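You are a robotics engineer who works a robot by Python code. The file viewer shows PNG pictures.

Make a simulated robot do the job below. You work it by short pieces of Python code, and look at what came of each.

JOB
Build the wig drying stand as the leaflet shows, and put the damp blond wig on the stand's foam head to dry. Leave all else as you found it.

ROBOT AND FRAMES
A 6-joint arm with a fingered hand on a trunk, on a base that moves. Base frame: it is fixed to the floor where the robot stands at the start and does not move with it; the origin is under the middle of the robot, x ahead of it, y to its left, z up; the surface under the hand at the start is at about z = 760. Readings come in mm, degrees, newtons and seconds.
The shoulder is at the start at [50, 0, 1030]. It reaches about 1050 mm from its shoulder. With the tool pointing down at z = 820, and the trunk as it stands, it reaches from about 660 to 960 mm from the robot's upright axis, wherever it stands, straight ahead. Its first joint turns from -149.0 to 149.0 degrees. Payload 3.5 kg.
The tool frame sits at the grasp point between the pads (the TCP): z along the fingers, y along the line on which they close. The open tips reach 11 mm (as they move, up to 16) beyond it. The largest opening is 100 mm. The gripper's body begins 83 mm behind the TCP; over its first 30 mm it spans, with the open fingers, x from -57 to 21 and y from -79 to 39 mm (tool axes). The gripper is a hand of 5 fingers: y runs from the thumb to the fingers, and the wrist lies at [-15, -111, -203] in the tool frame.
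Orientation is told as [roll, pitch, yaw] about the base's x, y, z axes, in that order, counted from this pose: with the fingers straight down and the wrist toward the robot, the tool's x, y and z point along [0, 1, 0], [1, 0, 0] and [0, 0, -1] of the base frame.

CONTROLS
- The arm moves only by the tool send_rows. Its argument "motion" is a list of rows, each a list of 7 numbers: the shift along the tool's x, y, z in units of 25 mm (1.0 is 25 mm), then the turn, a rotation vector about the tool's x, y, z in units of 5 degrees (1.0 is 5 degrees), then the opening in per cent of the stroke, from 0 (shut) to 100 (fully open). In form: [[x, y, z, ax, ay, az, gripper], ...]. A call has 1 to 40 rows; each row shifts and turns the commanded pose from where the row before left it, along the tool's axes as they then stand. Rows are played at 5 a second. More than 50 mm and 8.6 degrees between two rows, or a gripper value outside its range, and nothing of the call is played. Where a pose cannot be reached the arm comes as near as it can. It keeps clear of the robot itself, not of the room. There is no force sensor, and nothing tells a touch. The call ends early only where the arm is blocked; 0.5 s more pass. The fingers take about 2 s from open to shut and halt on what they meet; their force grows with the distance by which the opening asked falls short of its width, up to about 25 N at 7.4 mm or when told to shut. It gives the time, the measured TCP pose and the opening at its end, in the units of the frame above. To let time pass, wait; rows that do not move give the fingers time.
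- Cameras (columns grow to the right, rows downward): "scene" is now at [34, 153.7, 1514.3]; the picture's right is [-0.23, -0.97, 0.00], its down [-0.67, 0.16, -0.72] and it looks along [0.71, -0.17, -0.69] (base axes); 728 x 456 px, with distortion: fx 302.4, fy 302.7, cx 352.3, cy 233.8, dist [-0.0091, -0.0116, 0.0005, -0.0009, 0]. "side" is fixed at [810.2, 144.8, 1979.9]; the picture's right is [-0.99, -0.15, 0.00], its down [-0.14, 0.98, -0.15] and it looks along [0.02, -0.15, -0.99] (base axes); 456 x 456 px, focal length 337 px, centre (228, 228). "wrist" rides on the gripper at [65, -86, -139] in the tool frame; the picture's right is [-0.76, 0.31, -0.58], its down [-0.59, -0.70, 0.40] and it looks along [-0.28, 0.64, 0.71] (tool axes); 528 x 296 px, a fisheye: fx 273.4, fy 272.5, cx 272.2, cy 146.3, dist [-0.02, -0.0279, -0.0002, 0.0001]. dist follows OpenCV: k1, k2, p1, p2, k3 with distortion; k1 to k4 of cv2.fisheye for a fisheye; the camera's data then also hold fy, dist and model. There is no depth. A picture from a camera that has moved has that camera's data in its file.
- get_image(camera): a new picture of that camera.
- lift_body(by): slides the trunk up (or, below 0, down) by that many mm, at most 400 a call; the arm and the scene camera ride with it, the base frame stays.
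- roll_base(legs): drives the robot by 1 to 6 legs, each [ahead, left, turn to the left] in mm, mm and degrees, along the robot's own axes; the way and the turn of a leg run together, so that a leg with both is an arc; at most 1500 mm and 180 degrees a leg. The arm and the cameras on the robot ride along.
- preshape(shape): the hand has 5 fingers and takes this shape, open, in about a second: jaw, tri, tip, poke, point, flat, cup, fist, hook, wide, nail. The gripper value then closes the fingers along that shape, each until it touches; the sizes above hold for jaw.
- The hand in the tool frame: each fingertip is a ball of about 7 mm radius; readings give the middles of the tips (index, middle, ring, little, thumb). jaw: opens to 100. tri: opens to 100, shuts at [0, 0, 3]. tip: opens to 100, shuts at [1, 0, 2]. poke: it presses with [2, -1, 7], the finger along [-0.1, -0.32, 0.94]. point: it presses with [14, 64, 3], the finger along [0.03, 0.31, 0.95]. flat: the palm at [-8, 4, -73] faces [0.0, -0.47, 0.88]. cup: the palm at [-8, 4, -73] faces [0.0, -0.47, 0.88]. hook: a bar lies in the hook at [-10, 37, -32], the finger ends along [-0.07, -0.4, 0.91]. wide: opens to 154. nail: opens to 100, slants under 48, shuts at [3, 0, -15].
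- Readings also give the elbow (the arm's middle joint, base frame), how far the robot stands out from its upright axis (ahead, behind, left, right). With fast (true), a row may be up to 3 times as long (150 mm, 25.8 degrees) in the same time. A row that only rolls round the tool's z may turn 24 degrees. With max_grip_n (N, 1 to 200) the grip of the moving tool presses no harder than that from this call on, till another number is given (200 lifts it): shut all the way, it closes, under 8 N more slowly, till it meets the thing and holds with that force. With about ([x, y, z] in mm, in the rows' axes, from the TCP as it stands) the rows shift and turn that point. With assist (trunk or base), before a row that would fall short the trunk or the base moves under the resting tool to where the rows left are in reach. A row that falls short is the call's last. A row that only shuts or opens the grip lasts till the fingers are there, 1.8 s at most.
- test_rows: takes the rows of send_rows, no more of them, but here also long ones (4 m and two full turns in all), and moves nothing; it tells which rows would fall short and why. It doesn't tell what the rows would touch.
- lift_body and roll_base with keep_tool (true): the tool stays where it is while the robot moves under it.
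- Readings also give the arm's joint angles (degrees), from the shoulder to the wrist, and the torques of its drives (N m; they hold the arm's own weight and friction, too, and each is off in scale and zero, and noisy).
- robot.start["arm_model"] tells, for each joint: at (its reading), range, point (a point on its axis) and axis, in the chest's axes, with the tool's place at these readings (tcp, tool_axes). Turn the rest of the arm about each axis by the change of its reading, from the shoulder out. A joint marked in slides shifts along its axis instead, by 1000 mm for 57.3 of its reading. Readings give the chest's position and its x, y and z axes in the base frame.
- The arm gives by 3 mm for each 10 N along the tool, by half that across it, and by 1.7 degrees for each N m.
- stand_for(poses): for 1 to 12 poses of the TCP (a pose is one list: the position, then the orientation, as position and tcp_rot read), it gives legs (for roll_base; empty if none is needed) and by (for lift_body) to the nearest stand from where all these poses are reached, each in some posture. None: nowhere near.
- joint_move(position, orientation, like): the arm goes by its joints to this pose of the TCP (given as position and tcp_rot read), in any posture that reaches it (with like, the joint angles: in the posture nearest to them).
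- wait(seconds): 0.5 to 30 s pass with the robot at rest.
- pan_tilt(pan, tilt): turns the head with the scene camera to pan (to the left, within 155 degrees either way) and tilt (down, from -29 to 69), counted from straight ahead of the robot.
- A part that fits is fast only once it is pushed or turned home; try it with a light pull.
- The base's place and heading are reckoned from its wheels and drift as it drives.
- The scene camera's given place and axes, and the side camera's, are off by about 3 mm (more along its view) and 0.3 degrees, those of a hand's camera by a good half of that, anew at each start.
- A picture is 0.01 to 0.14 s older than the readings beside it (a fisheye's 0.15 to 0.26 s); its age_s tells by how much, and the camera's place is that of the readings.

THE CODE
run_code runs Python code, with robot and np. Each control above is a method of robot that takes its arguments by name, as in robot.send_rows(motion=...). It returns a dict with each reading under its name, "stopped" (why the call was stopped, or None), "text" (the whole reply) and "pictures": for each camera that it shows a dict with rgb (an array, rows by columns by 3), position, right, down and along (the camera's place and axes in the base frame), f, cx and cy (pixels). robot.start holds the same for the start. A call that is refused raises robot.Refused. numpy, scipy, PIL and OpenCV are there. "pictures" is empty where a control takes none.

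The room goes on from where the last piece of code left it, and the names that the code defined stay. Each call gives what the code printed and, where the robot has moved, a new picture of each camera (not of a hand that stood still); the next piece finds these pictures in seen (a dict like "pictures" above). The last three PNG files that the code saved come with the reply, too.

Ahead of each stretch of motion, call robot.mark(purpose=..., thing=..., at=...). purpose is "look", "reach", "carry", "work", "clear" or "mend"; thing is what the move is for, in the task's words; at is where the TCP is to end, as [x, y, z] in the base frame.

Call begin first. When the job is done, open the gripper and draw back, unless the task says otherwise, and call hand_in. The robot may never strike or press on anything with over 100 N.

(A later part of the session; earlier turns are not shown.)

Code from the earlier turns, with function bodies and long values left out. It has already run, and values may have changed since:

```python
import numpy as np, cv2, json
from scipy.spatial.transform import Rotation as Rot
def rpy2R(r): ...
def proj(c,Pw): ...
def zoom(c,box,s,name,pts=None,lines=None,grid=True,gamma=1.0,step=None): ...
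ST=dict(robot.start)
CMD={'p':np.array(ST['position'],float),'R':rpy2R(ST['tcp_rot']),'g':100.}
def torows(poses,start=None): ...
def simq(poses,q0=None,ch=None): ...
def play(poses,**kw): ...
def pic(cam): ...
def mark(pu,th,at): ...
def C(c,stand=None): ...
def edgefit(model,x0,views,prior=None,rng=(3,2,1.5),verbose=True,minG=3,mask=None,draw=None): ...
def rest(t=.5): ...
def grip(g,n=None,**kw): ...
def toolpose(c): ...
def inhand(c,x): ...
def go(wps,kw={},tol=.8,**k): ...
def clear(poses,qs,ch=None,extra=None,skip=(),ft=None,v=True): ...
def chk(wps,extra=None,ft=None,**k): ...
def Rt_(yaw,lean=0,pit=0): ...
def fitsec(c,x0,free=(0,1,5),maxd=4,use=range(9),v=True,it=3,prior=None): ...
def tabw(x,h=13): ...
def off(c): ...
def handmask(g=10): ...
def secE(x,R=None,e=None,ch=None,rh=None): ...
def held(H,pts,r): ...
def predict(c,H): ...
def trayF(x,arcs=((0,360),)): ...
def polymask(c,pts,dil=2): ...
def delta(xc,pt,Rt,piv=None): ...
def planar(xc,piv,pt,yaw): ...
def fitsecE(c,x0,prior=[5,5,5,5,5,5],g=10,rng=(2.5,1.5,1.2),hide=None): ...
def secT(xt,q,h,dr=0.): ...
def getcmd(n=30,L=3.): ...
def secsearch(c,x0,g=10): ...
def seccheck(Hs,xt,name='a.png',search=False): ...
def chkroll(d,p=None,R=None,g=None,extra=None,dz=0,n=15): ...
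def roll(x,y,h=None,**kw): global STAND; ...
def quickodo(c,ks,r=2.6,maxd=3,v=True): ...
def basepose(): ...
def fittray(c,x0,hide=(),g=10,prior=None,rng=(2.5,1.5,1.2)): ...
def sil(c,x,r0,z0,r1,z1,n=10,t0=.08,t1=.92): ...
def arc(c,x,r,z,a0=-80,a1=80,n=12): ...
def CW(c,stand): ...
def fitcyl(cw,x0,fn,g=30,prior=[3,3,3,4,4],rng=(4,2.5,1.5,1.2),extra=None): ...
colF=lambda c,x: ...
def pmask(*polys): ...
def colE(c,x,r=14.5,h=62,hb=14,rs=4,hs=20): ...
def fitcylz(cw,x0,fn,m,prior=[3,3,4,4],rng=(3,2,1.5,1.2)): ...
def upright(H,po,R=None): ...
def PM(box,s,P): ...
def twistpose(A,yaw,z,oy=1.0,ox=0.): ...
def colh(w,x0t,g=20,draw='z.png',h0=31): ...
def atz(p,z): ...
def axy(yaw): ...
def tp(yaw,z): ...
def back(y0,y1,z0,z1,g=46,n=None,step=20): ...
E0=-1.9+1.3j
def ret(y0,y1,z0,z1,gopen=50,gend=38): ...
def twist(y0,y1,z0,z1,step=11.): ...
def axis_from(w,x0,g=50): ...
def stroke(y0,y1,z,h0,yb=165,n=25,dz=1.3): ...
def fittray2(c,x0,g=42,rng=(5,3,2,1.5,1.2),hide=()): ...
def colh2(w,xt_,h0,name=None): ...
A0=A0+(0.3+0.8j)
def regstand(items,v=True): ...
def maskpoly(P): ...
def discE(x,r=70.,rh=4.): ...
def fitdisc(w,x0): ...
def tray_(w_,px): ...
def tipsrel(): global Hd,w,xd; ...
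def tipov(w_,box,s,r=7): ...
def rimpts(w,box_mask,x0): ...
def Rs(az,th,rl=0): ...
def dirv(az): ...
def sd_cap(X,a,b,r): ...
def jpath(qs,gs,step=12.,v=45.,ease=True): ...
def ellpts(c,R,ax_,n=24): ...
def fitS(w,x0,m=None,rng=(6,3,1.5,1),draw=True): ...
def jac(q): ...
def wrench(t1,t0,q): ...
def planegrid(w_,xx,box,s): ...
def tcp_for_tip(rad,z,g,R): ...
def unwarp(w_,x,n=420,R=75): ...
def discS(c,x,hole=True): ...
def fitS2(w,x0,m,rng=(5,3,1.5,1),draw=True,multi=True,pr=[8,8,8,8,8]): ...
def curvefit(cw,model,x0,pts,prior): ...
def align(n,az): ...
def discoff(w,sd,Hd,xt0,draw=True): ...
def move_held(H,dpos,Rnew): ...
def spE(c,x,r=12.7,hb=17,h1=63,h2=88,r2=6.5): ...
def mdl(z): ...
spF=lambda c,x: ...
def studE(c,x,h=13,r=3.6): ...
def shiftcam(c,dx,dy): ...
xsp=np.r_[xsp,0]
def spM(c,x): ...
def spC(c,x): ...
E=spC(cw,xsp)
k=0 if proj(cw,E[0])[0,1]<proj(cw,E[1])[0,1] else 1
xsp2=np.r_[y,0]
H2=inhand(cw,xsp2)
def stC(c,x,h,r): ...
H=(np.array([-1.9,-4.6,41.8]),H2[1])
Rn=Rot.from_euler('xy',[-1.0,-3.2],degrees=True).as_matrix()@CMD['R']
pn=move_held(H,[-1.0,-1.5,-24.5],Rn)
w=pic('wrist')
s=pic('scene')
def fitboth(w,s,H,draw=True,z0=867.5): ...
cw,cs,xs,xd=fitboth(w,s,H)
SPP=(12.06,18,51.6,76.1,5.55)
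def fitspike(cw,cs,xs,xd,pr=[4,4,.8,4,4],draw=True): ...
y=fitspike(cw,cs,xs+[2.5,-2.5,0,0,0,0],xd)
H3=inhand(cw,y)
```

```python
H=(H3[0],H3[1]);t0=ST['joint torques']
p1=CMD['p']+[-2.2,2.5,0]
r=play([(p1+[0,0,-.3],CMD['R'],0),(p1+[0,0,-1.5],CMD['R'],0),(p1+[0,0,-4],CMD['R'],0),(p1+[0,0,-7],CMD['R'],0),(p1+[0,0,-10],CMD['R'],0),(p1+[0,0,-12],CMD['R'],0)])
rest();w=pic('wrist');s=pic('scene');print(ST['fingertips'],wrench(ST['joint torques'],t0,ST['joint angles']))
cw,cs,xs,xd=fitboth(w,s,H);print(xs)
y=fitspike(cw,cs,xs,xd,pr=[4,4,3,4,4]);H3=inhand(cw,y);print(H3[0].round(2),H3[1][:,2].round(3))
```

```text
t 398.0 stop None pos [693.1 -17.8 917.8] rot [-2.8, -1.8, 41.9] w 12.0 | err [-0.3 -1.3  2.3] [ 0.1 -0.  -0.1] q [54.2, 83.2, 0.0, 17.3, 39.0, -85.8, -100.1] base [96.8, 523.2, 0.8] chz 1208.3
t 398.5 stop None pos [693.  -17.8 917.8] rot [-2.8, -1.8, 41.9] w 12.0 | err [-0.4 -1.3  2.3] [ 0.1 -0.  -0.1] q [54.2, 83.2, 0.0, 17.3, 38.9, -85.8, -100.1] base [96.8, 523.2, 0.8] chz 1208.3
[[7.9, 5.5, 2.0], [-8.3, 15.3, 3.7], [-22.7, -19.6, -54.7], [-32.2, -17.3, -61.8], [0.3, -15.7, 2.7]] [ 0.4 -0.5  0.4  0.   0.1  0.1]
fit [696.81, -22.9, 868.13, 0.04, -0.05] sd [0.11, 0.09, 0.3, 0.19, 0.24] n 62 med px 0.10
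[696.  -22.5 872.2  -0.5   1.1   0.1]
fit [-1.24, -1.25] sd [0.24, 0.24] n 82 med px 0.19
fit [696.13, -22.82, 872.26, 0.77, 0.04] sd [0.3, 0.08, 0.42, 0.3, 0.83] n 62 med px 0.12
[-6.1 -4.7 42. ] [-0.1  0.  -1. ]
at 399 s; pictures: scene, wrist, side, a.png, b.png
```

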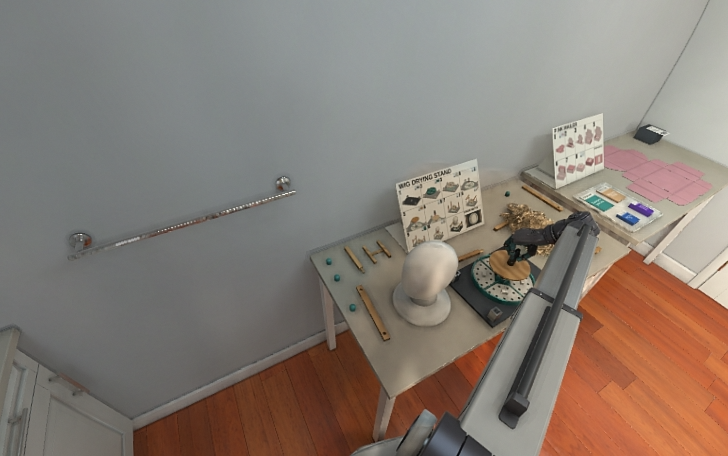

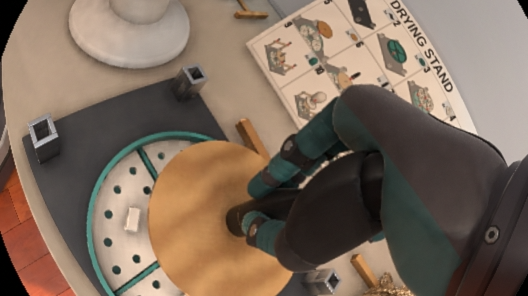

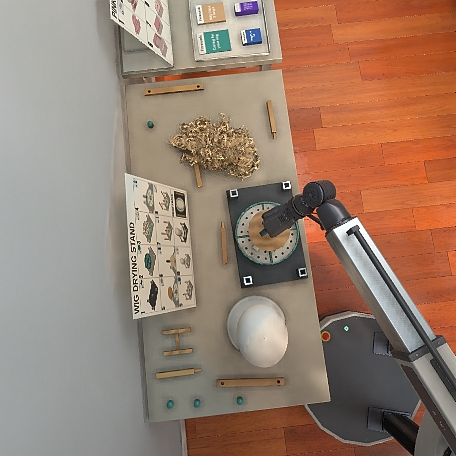

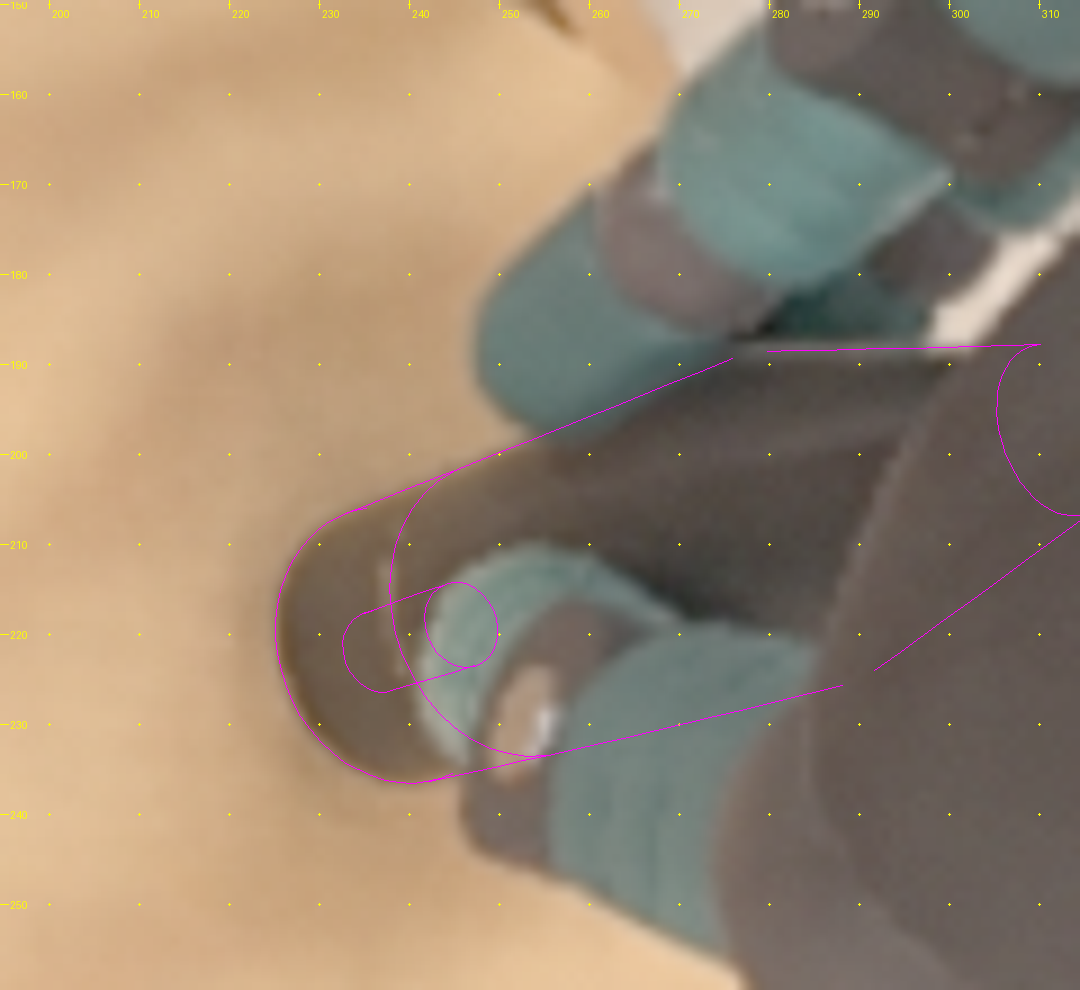

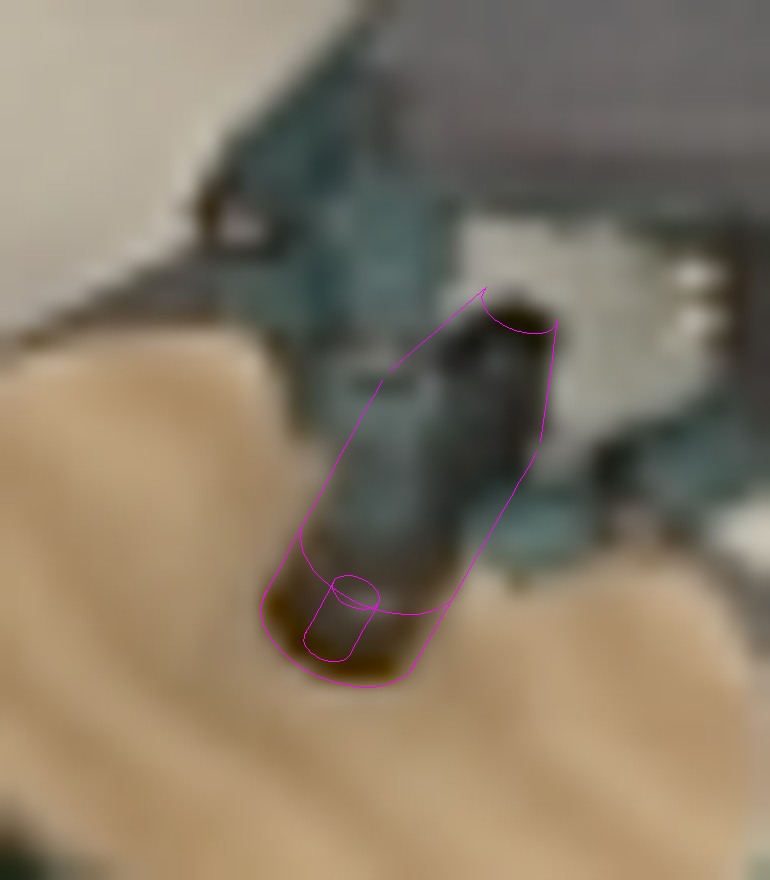

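```python
print(A0,E0)
pm=np.array(ST['position']);Rm=rpy2R(ST['tcp_rot'])
ax_m=pm+Rm@(H3[0]+H3[1][:,2]*40);ax_c=CMD['p']+CMD['R']@(H3[0]+H3[1][:,2]*40);print(ax_m,ax_c,toolpose(cw)[0],toolpose(w)[0])
E0_old,A0_old=E0,A0
for yaw in (42,0,-50,-100,-145):print(yaw,E0*np.exp(1j*np.radians(yaw)))
```

```text
(691.5999999999999-27.5j) (-1.9+1.3j)
[696.  -26.8 916. ] [696.4 -25.5 913.7] [693.1 -14.4 914. ] [692.2 -15.5 915.3]
42 (-2.281844956673565-0.3052598789612181j)
0 (-1.9+1.3j)
-50 (-0.2254386823497534+2.2911083345185594j)
-100 (1.610181616483038+1.6453920997561857j)
-145 (2.3020382514054445+0.024897571491297787j)
at 399 s; pictures: none, as the robot has not moved
```

```python
Hn=inhand(w,y);ax_c=CMD['p']+CMD['R']@(Hn[0]+Hn[1][:,2]*40);print(Hn[0],ax_c)
A0=698.3-24.0j;E0=-1.2+.8j
def tp(yaw,z): return twistpose(axy(yaw),yaw,z,oy=1.5,ox=1.0)
z0=CMD['p'][2]
pA,RA=tp(42,z0);dp=CMD['p']-pA;dr=Rot.from_matrix(RA.T@CMD['R']).as_rotvec();dpt=RA.T@dp;print(dpt,np.degrees(dr))
ps=twist(42,-145,z0-1,z0-4.5,step=11)
k=np.interp(np.arange(len(ps)),[-1,9],[1,0])
ps=[(p+R@dpt*a,R@Rot.from_rotvec(dr*a).as_matrix(),0) for (p,R,g),a in zip(ps,k)]
qs,e=simq(ps);print(len(ps),e.max());clear(ps,qs,skip=('stud',))
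t=robot.test_rows(motion=torows(ps));print(t['text'][:60])
mark('work','black spike',ps[-1][0]);t0=ST['joint torques']
r=play(ps,fast=True)
rest();w=pic('wrist');cw=C(w);print(ST['fingertips'])
m=maskpoly([(246,100),(330,100),(400,296),(285,296),(270,256),(240,236),(218,222),(220,205),(246,190)])|handmask(20)
xd=np.r_[edgefit(lambda y:[discS(cw,[*y,0],hole=False)],[697.,-22,868,0,0],[cw],prior=[5,5,5,.3,.3],rng=(6,4,2.5,1.5),mask=[m]),0]
zoom(cw,(195,150,315,260),9,'a.png',grid=True,gamma=.5,lines=list(spC(cw,[*xd[:2],xd[2]+4,0,0,0])))
```

```text
[-6.  -3.4 43.2] [697.3 -24.4 912.5]
[7.  1.1 0. ] [-1.7 -2.9  0. ]
20 5.506880862716794e-10
clear {'disc': (33, 19, 11)}
every row is in reach
fingertips at the last pose, as now be
t 402.8 stop None pos [701.2 -30.5 914.6] rot [0.6, 0.2, -144.7] w 9.5 | err [ 2.1 -4.9  3.6] [-0.4 -0.5  0.3] q [37.6, 83.5, 0.0, 18.3, -35.2, -95.0, 108.7] base [96.8, 523.2, 0.8] chz 1208.8
t 403.3 stop None pos [701.2 -30.4 914.7] rot [0.4, -0.1, -144.8] w 9.5 | err [ 2.1 -4.8  3.7] [-0.4 -0.1  0.2] q [37.6, 83.5, 0.0, 18.3, -35.2, -95.1, 108.7] base [96.8, 523.2, 0.8] chz 1208.8
[[7.9, 5.5, 2.0], [-10.6, 14.3, 2.5], [-22.7, -19.6, -54.7], [-32.2, -17.3, -61.8], [4.0, -14.8, 1.1]]
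fit [702.34, -22.43, 867.68, 0.25, 0.11] sd [0.12, 0.12, 0.4, 0.28, 0.29] n 62 med px 0.20
at 403 s; pictures: scene, wrist, side, a.png
```

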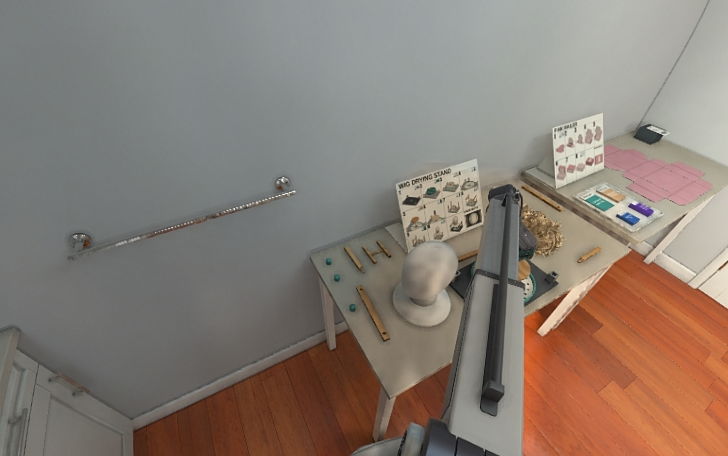

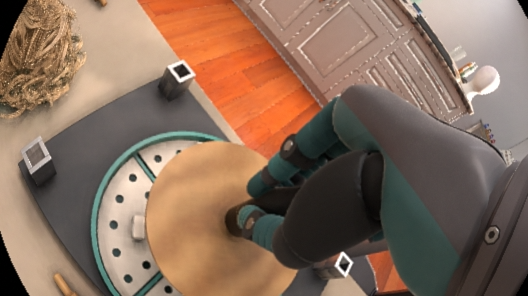

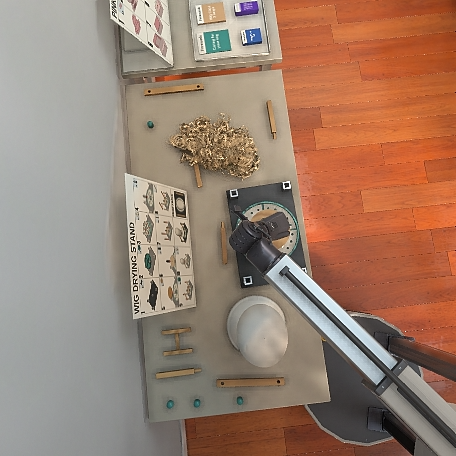

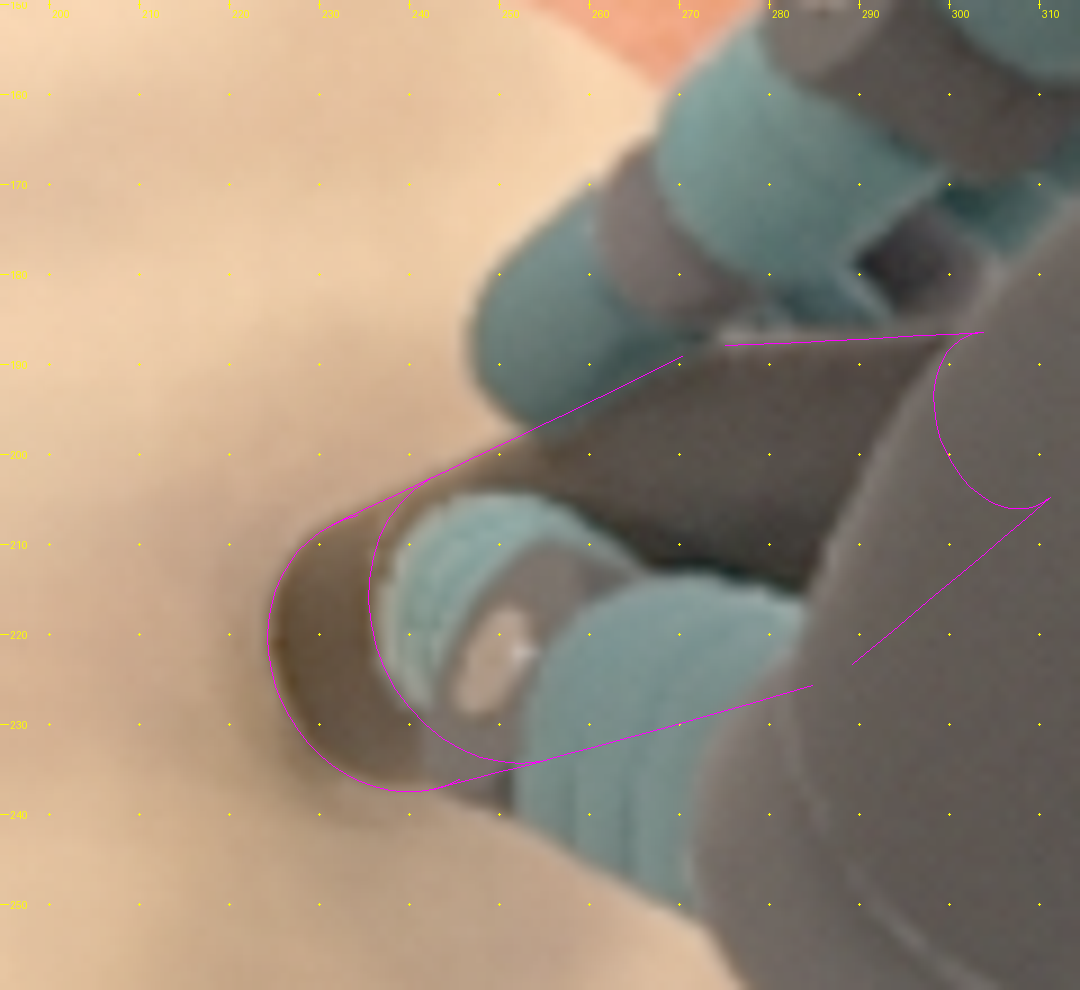

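```python
A0=699.4-22.8j;E0=0j
def tp(yaw,z): return twistpose(axy(yaw),yaw,z,oy=-.5,ox=.5)
zS=CMD['p'][2]+1
ps=ret(-145,42,zS,zS,gopen=46,gend=36)
# ease from the present command onto the axis
dp=CMD['p']-ps[0][0];k=np.interp(np.arange(len(ps)),[0,3],[.7,0]);ps=[(p+dp*a,R,g) for (p,R,g),a in zip(ps,k)]
r=play(ps,fast=True)
rest();w=pic('wrist');cw=C(w);print(ST['fingertips'])
def gap(w,g=36,draw=True,g0=4):
    cw=C(w);m=maskpoly([(246,100),(330,100),(400,296),(285,296),(270,256),(240,240),(212,222),(215,200),(246,180)])|handmask(g)
    xd=np.r_[edgefit(lambda y:[discS(cw,[*y,0],hole=False)],[697.,-22.5,868,0,0],[cw],prior=[5,5,5,.3,.3],rng=(6,4,2.5,1.5),mask=[m],verbose=False),0]
    m=maskpoly([(232,208),(270,215),(285,215),(300,180),(400,180),(400,296),(232,296)])|maskpoly([(244,150),(330,100),(330,180),(270,180),(244,185)])
    y=edgefit(lambda y:[spM(cw,[xd[0]+y[0],xd[1]+y[1],xd[2]+y[2],y[3],y[4],0])],[0,0,g0,0,0],[cw],prior=[.3,.3,5,.7,.7],rng=(3,2,1.5,1.2),mask=[m])
    print('disc',xd[:3].round(1),'gap',round(y[2],2))
    if draw:zoom(cw,(195,150,315,260),9,'a.png',grid=True,gamma=.5,lines=list(spC(cw,[xd[0]+y[0],xd[1]+y[1],xd[2]+y[2],y[3],y[4],0])))
    return xd,y
xd,y=gap(w)
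```

```text
t 409.0 stop None pos [699.7 -24.2 911.4] rot [0.0, -0.1, 42.2] w 36.0 | err [ 1.  -1.4 -0.6] [ 0.1 -0.1  0.2] q [53.6, 83.2, 0.0, 18.4, 36.9, -87.6, -98.1] base [96.8, 523.2, 0.8] chz 1208.3
t 409.5 stop None pos [699.6 -24.1 911.5] rot [0.1, -0.1, 42.2] w 36.0 | err [ 0.9 -1.3 -0.5] [ 0.1 -0.   0.2] q [53.6, 83.2, 0.0, 18.4, 36.9, -87.6, -98.0] base [96.8, 523.2, 0.8] chz 1208.3
[[8.7, 24.2, 3.7], [-9.0, 25.3, 3.1], [-23.1, -17.2, -41.0], [-33.1, -15.6, -49.5], [-0.1, -25.7, 3.1]]
fit [-0.11, -0.49, 0.53, -0.63, 4.66] sd [0.32, 0.11, 0.74, 0.35, 0.89] n 34 med px 0.10
disc [697.3 -22.6 869.2] gap 0.53
at 409 s; pictures: scene, wrist, side, a.png
```

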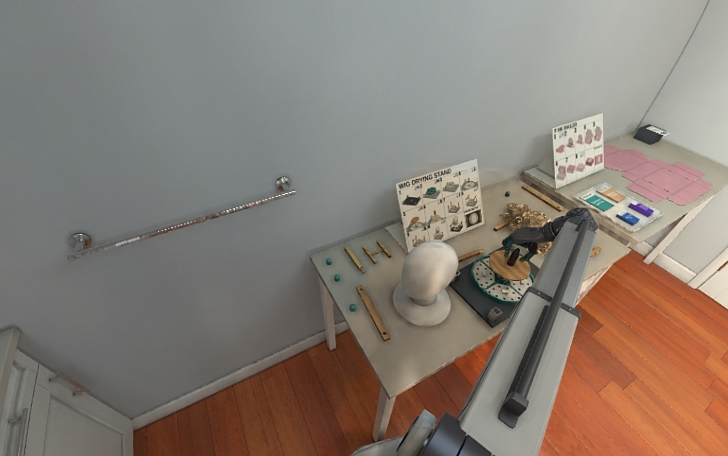

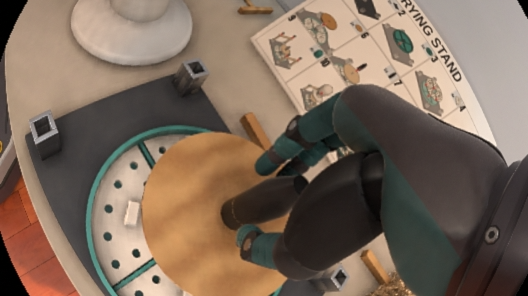

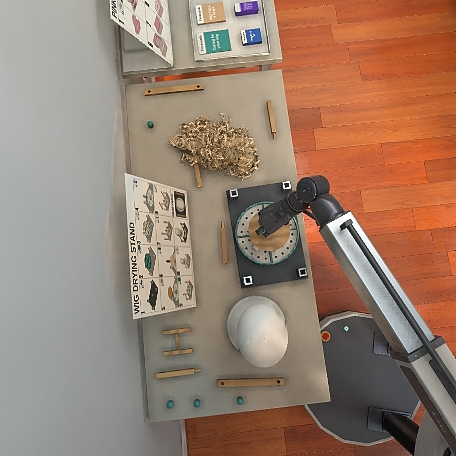

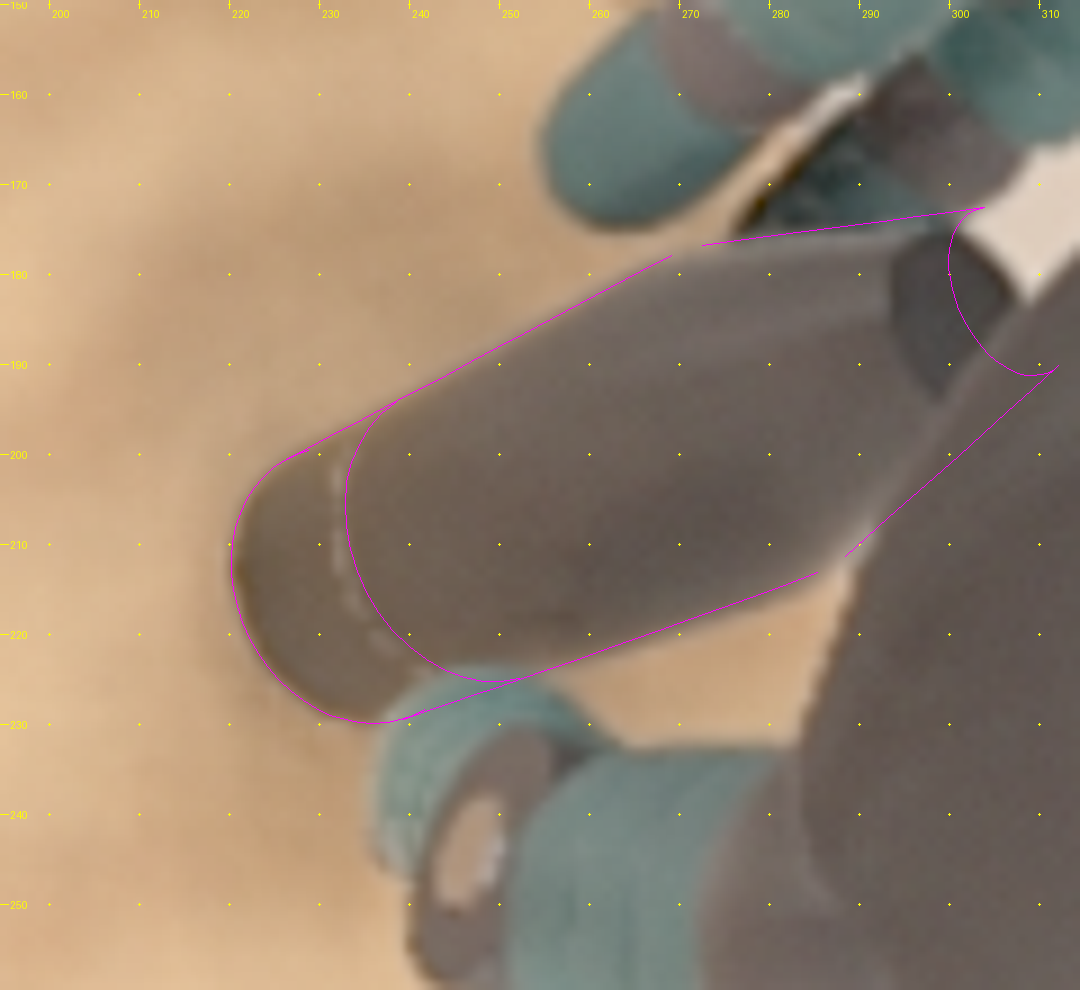

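```python
def gap(w,g=36,draw=True,g0=2.5,xy=.25):
    cw=C(w);m=maskpoly([(246,100),(330,100),(400,296),(285,296),(270,256),(240,240),(212,222),(215,200),(246,180)])|handmask(g)
    xd=np.r_[edgefit(lambda y:[discS(cw,[*y,0,0,0],hole=False)],[697.,-22.5,868],[cw],prior=[5,5,5],rng=(6,4,2.5,1.5),mask=[m],verbose=False),0,0,0]
    m=maskpoly([(234,224),(250,219),(262,228),(283,228),(290,205),(298,192),(310,176),(400,176),(400,296),(232,296)])|maskpoly([(250,150),(330,100),(330,170),(296,173),(276,176),(250,176)])
    def M(y):
        x=[xd[0]+y[0],xd[1]+y[1],xd[2]+y[2],0,0,0];E=spM(cw,x);return [E[:5]+[(arc(cw,x,SPP[4],SPP[3],-180,170,36),0)]]
    y=edgefit(M,[0,0,g0],[cw],prior=[xy,xy,5],rng=(3,2,1.5,1.2),mask=[m])
    print('disc',xd[:3].round(1),'gap',round(y[2],2))
    if draw:zoom(cw,(195,150,315,260),9,'a.png',grid=True,gamma=.5,lines=[e[0] for e in M(y)[0]])
    return xd,y
xd,y=gap(w,xy=3);xd,y=gap(w)
s=pic('scene');zoom(C(s),(495,235,530,275),22,'b.png',grid=False,gamma=.6)
```

```text
fit [0.04, -0.29, 1.09] sd [0.21, 0.05, 0.28] n 67 med px 0.19
disc [697.3 -22.8 869.1] gap 1.09
fit [0.03, -0.28, 1.1] sd [0.16, 0.05, 0.23] n 67 med px 0.19
disc [697.3 -22.8 869.1] gap 1.1
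at 409 s; pictures: a.png, b.png
```

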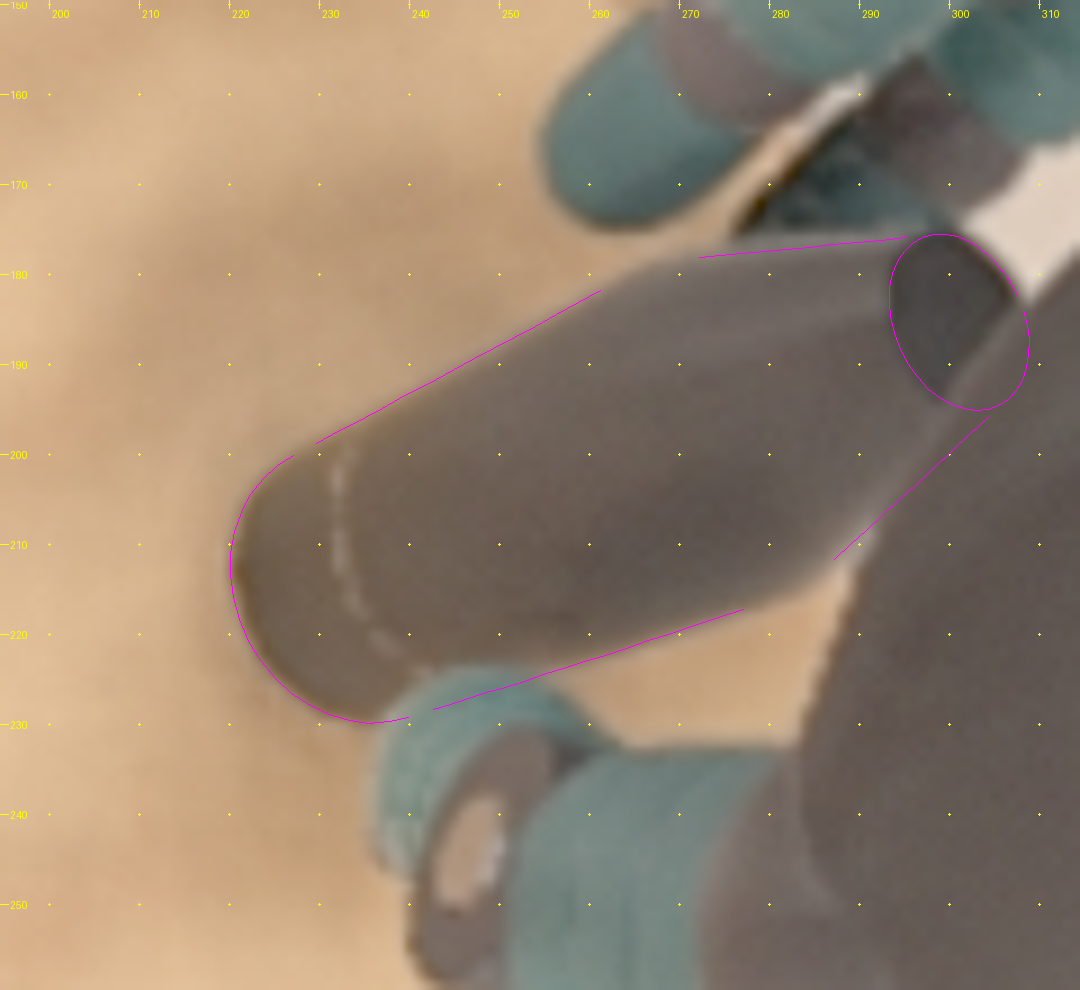

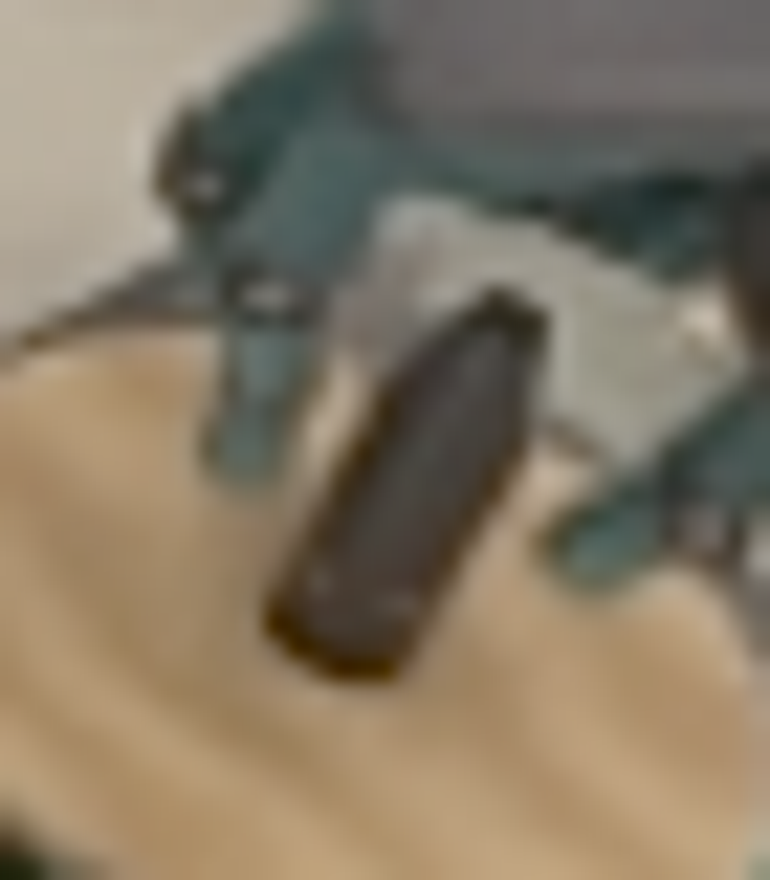

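```python
def stroke2(z,n=22,back=True):
    mark('work','black spike',tp(-145,z-1.5)[0])
    grip(0,n);t0=ST['joint torques']
    r=play(twist(42,-145,z-.5,z-2,step=12),fast=True);print('end tips',ST['fingertips'],ST['joint torques'])
    return r
r=stroke2(zS)
rest();w=pic('wrist');zoom(C(w),(195,150,315,260),9,'a.png',grid=True,gamma=.5);print(ST['fingertips'],ST['joint torques'])
```

```text
t 410.8 stop None pos [696.5 -22.5 910.5] rot [0.1, -0.1, 42.2] w 18.5 | err [-2.2  0.3 -1.5] [ 0.1 -0.   0.2] q [53.6, 83.2, 0.0, 18.3, 36.9, -87.6, -98.0] base [96.8, 523.2, 0.8] chz 1208.3
tips [[8.0, 14.4, 4.3], [-9.4, 16.1, 3.2], [-22.6, -16.7, -43.1], [-32.7, -15.7, -51.2], [0.2, -17.1, 2.8]]
t 415.0 stop None pos [699.6 -23.4 911.1] rot [0.4, 0.1, -145.2] w 15.0 | err [-0.5 -0.5  1.1] [-0.3 -0.3 -0.2] q [37.3, 83.1, 0.0, 18.2, -35.1, -95.3, 109.4] base [96.8, 523.2, 0.8] chz 1208.3
end tips [[8.0, 14.4, 4.3], [-11.1, 14.7, 3.2], [-22.7, -18.7, -55.2], [-32.3, -17.5, -61.9], [0.4, -15.0, 2.9]] [-0.02, 16.98, -0.88, -8.44, -0.24, -1.22, -0.16]
t 415.5 stop None pos [699.6 -23.4 911.1] rot [0.4, -0.1, -145.2] w 15.0 | err [-0.5 -0.5  1.1] [-0.4 -0.1 -0.2] q [37.3, 83.1, 0.0, 18.2, -35.1, -95.3, 109.4] base [96.8, 523.2, 0.8] chz 1208.3
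[[8.0, 14.4, 4.3], [-11.1, 14.7, 3.2], [-22.7, -18.7, -55.2], [-32.3, -17.5, -61.9], [0.4, -15.0, 2.9]] [0.24, 17.13, -0.88, -8.19, -0.15, -1.3, -0.21]
at 415 s; pictures: scene, wrist, side, a.png
```

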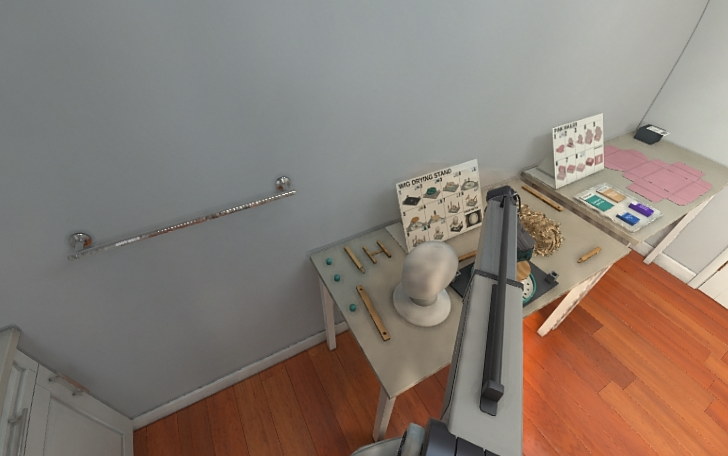

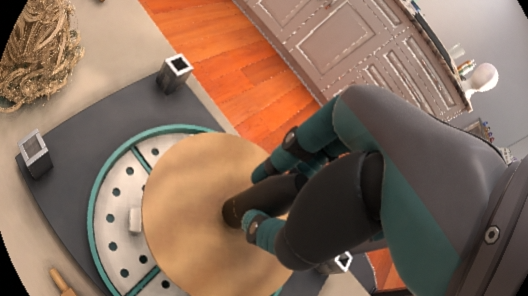

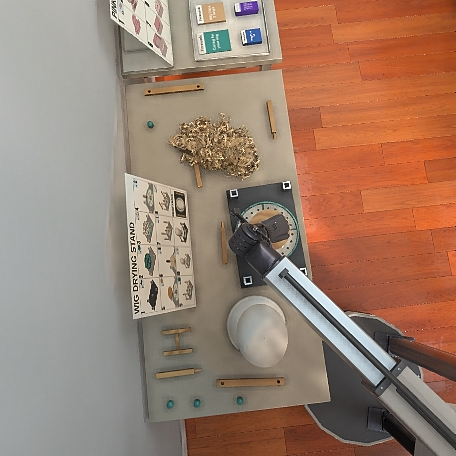

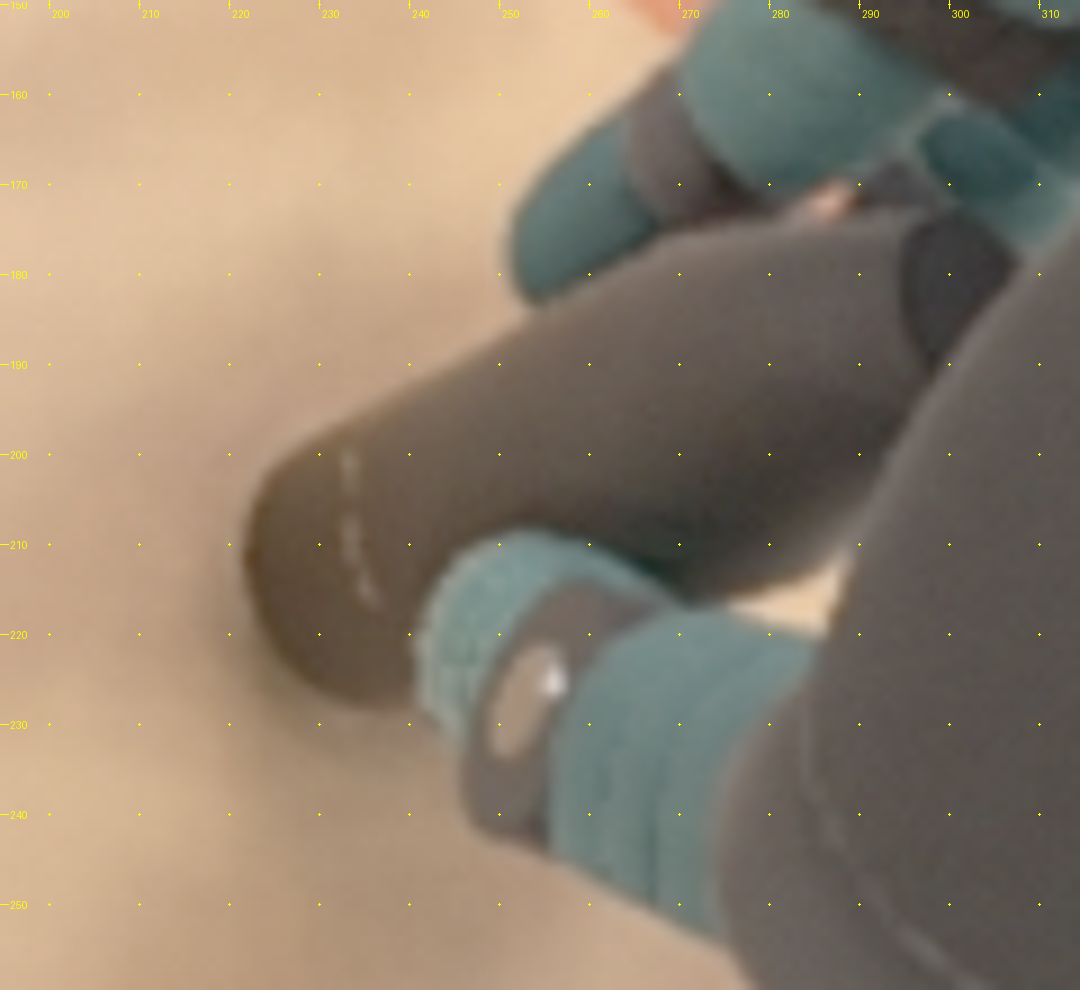

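```python
def back2(z):
    r=play(ret(-145,42,z,z,gopen=46,gend=36),fast=True);rest();w=pic('wrist');return w
w=back2(zS-1);xd,y=gap(w,g0=1)
```

```text
t 421.0 stop None pos [698.3 -23.  910.2] rot [0.0, 0.0, 42.1] w 36.7 | err [-0.4 -0.2 -0.8] [0.  0.  0.1] q [53.6, 83.2, 0.0, 18.3, 36.8, -87.5, -97.9] base [96.8, 523.2, 0.8] chz 1208.3
t 421.5 stop None pos [698.2 -23.  910.3] rot [0.1, 0.0, 42.1] w 37.4 | err [-0.5 -0.2 -0.7] [0.1 0.1 0.1] q [53.6, 83.2, 0.0, 18.4, 36.8, -87.5, -97.8] base [96.8, 523.2, 0.8] chz 1208.3
fit [0.14, -0.32, 0.23] sd [0.17, 0.05, 0.24] n 64 med px 0.19
disc [696.6 -22.2 869.1] gap 0.23
at 422 s; pictures: scene, wrist, side, a.png
```

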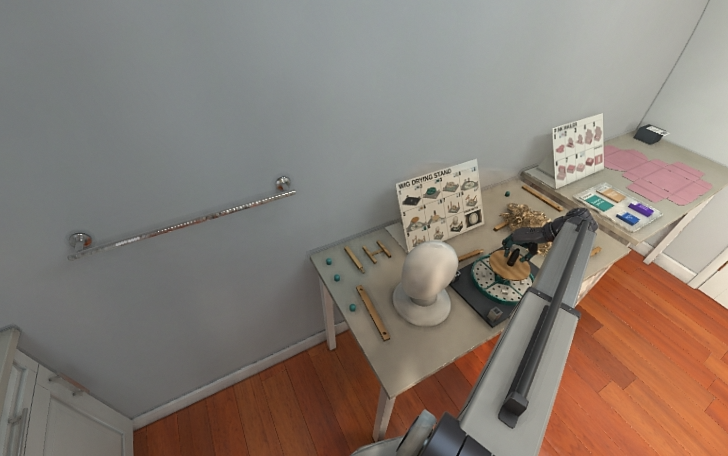

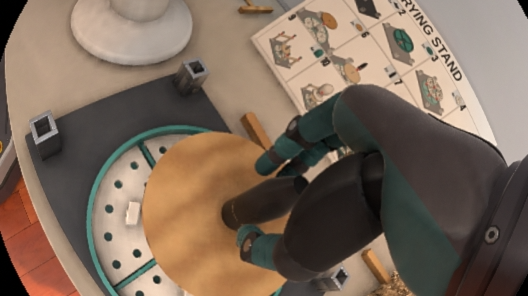

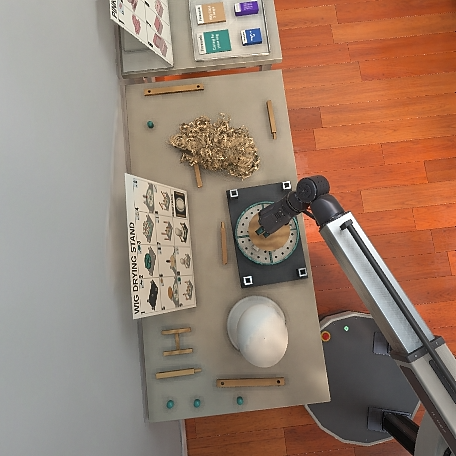

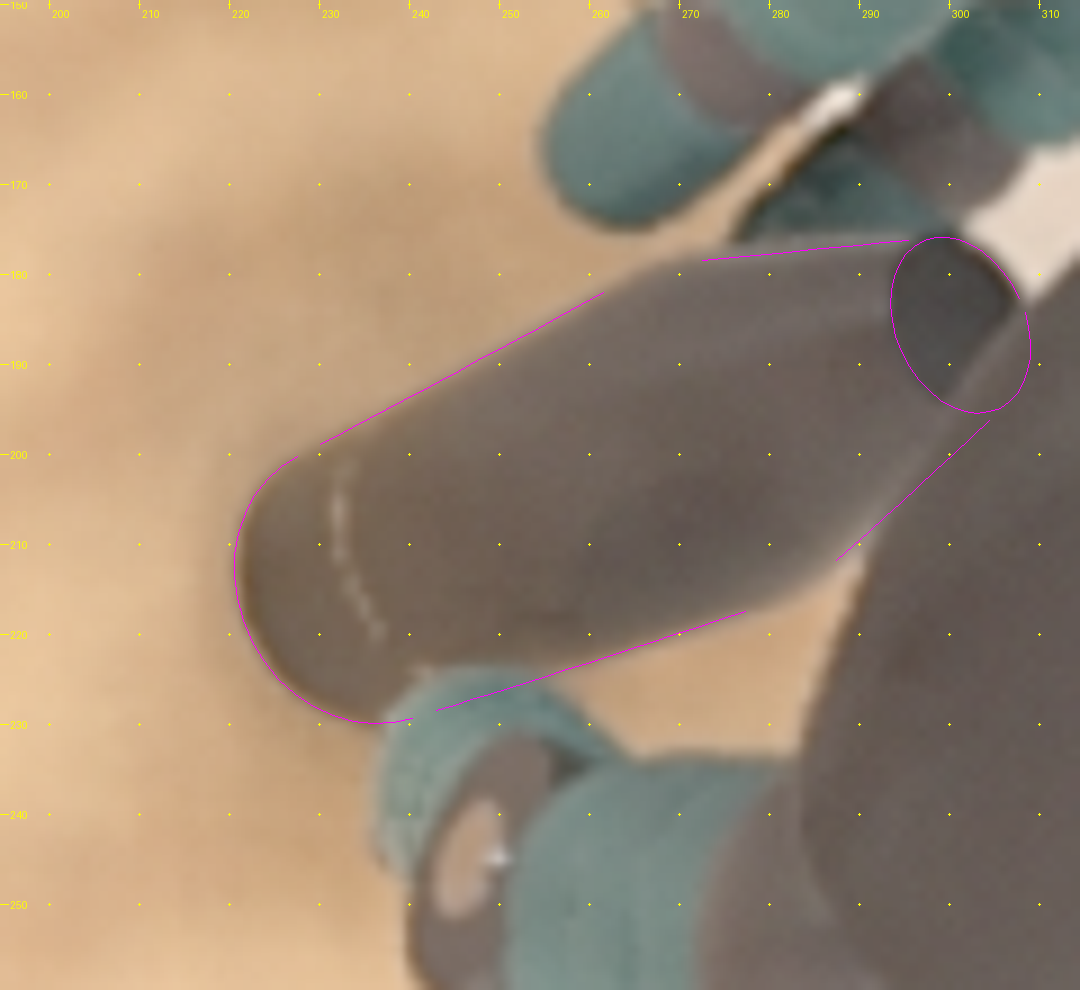

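```python
z=zS-1
for i in range(2):
    r=stroke2(z)
    ft=np.array(ST['fingertips'])
    if r['stopped'] or abs(ft[4,0])>4: print('drag');rest();break
    z-=.8
    w=back2(z);xd,y=gap(w,g0=y[2]-.8)
```

```text
t 423.2 stop None pos [698.5 -23.  910.2] rot [0.2, 0.1, 42.0] w 15.2 | err [-0.2 -0.2 -0.8] [ 0.1  0.2 -0. ] q [53.6, 83.2, 0.0, 18.4, 36.8, -87.5, -97.8] base [96.8, 523.2, 0.8] chz 1208.3
tips [[10.4, 12.7, 3.8], [-8.9, 14.3, 2.5], [-23.1, -17.7, -45.8], [-32.3, -16.4, -55.5], [0.9, -17.0, 1.8]]
t 427.4 stop None pos [699.5 -23.3 911. ] rot [0.7, -0.1, -145.2] w 14.9 | err [-0.6 -0.4  2. ] [-0.6 -0.3 -0.2] q [37.3, 83.0, 0.0, 18.1, -35.2, -95.0, 109.7] base [96.8, 523.2, 0.8] chz 1208.3
end tips [[7.7, 14.9, 3.9], [-9.7, 14.4, 2.7], [-23.8, -19.3, -55.6], [-32.1, -17.3, -63.0], [0.7, -16.5, 1.8]] [-1.78, 16.43, -0.87, -5.36, 0.38, -0.47, -0.14]
t 432.9 stop None pos [698.1 -22.  910.3] rot [-0.3, -0.3, 42.0] w 33.3 | err [-0.6  0.8  0.1] [-0.  -0.4 -0. ] q [53.6, 83.0, 0.0, 18.3, 37.0, -87.1, -98.1] base [96.8, 523.2, 0.8] chz 1208.3
t 433.4 stop None pos [698.  -22.  910.3] rot [-0.2, -0.2, 41.9] w 35.3 | err [-0.7  0.8  0.1] [-0.  -0.3 -0.1] q [53.6, 83.0, 0.0, 18.3, 37.0, -87.1, -98.0] base [96.8, 523.2, 0.8] chz 1208.3
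fit [-0.02, -0.33, 0.03] sd [0.16, 0.05, 0.23] n 59 med px 0.16
disc [696.5 -24.  867.8] gap 0.03
t 434.7 stop None pos [697.9 -21.9 910.1] rot [-0.2, -0.2, 41.9] w 19.3 | err [-0.8  0.9 -0.1] [-0.  -0.3 -0.1] q [53.6, 83.0, 0.0, 18.3, 37.0, -87.1, -98.0] base [96.8, 523.2, 0.8] chz 1208.3
tips [[8.5, 13.0, 3.2], [-8.8, 14.6, 3.6], [-23.5, -17.0, -41.5], [-32.6, -16.1, -49.6], [0.8, -18.1, 1.8]]
t 438.7 stop None pos [700.7 -23.6 908.4] rot [0.6, 0.1, -145.2] w 15.3 | err [ 0.6 -0.7  0.2] [-0.4 -0.4 -0.2] q [37.3, 82.9, 0.0, 18.2, -35.2, -94.9, 109.7] base [96.8, 523.2, 0.8] chz 1208.4
end tips [[8.8, 13.5, 4.0], [-9.8, 15.0, 3.0], [-23.2, -19.8, -55.2], [-31.6, -16.6, -61.8], [0.6, -15.8, 2.4]] [-0.93, 15.59, -0.93, -9.54, 0.58, -1.37, -0.26]
t 444.3 stop None pos [699.5 -23.  907.8] rot [-0.2, -0.2, 41.6] w 37.0 | err [ 0.8 -0.2 -1.6] [-0.  -0.3 -0.4] q [53.7, 82.9, 0.0, 18.3, 37.1, -86.9, -98.0] base [96.8, 523.2, 0.8] chz 1208.3
t 444.8 stop None pos [699.  -22.7 907.6] rot [-0.2, -0.2, 41.6] w 38.0 | err [ 0.3  0.1 -1.8] [-0.  -0.3 -0.4] q [53.7, 82.9, 0.0, 18.3, 37.1, -86.9, -97.9] base [96.8, 523.2, 0.8] chz 1208.3
fit [0.01, -0.24, -0.77] sd [0.16, 0.05, 0.22] n 60 med px 0.18
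disc [696.5 -22.4 868.6] gap -0.77
at 445 s; pictures: scene, wrist, side, a.png
```

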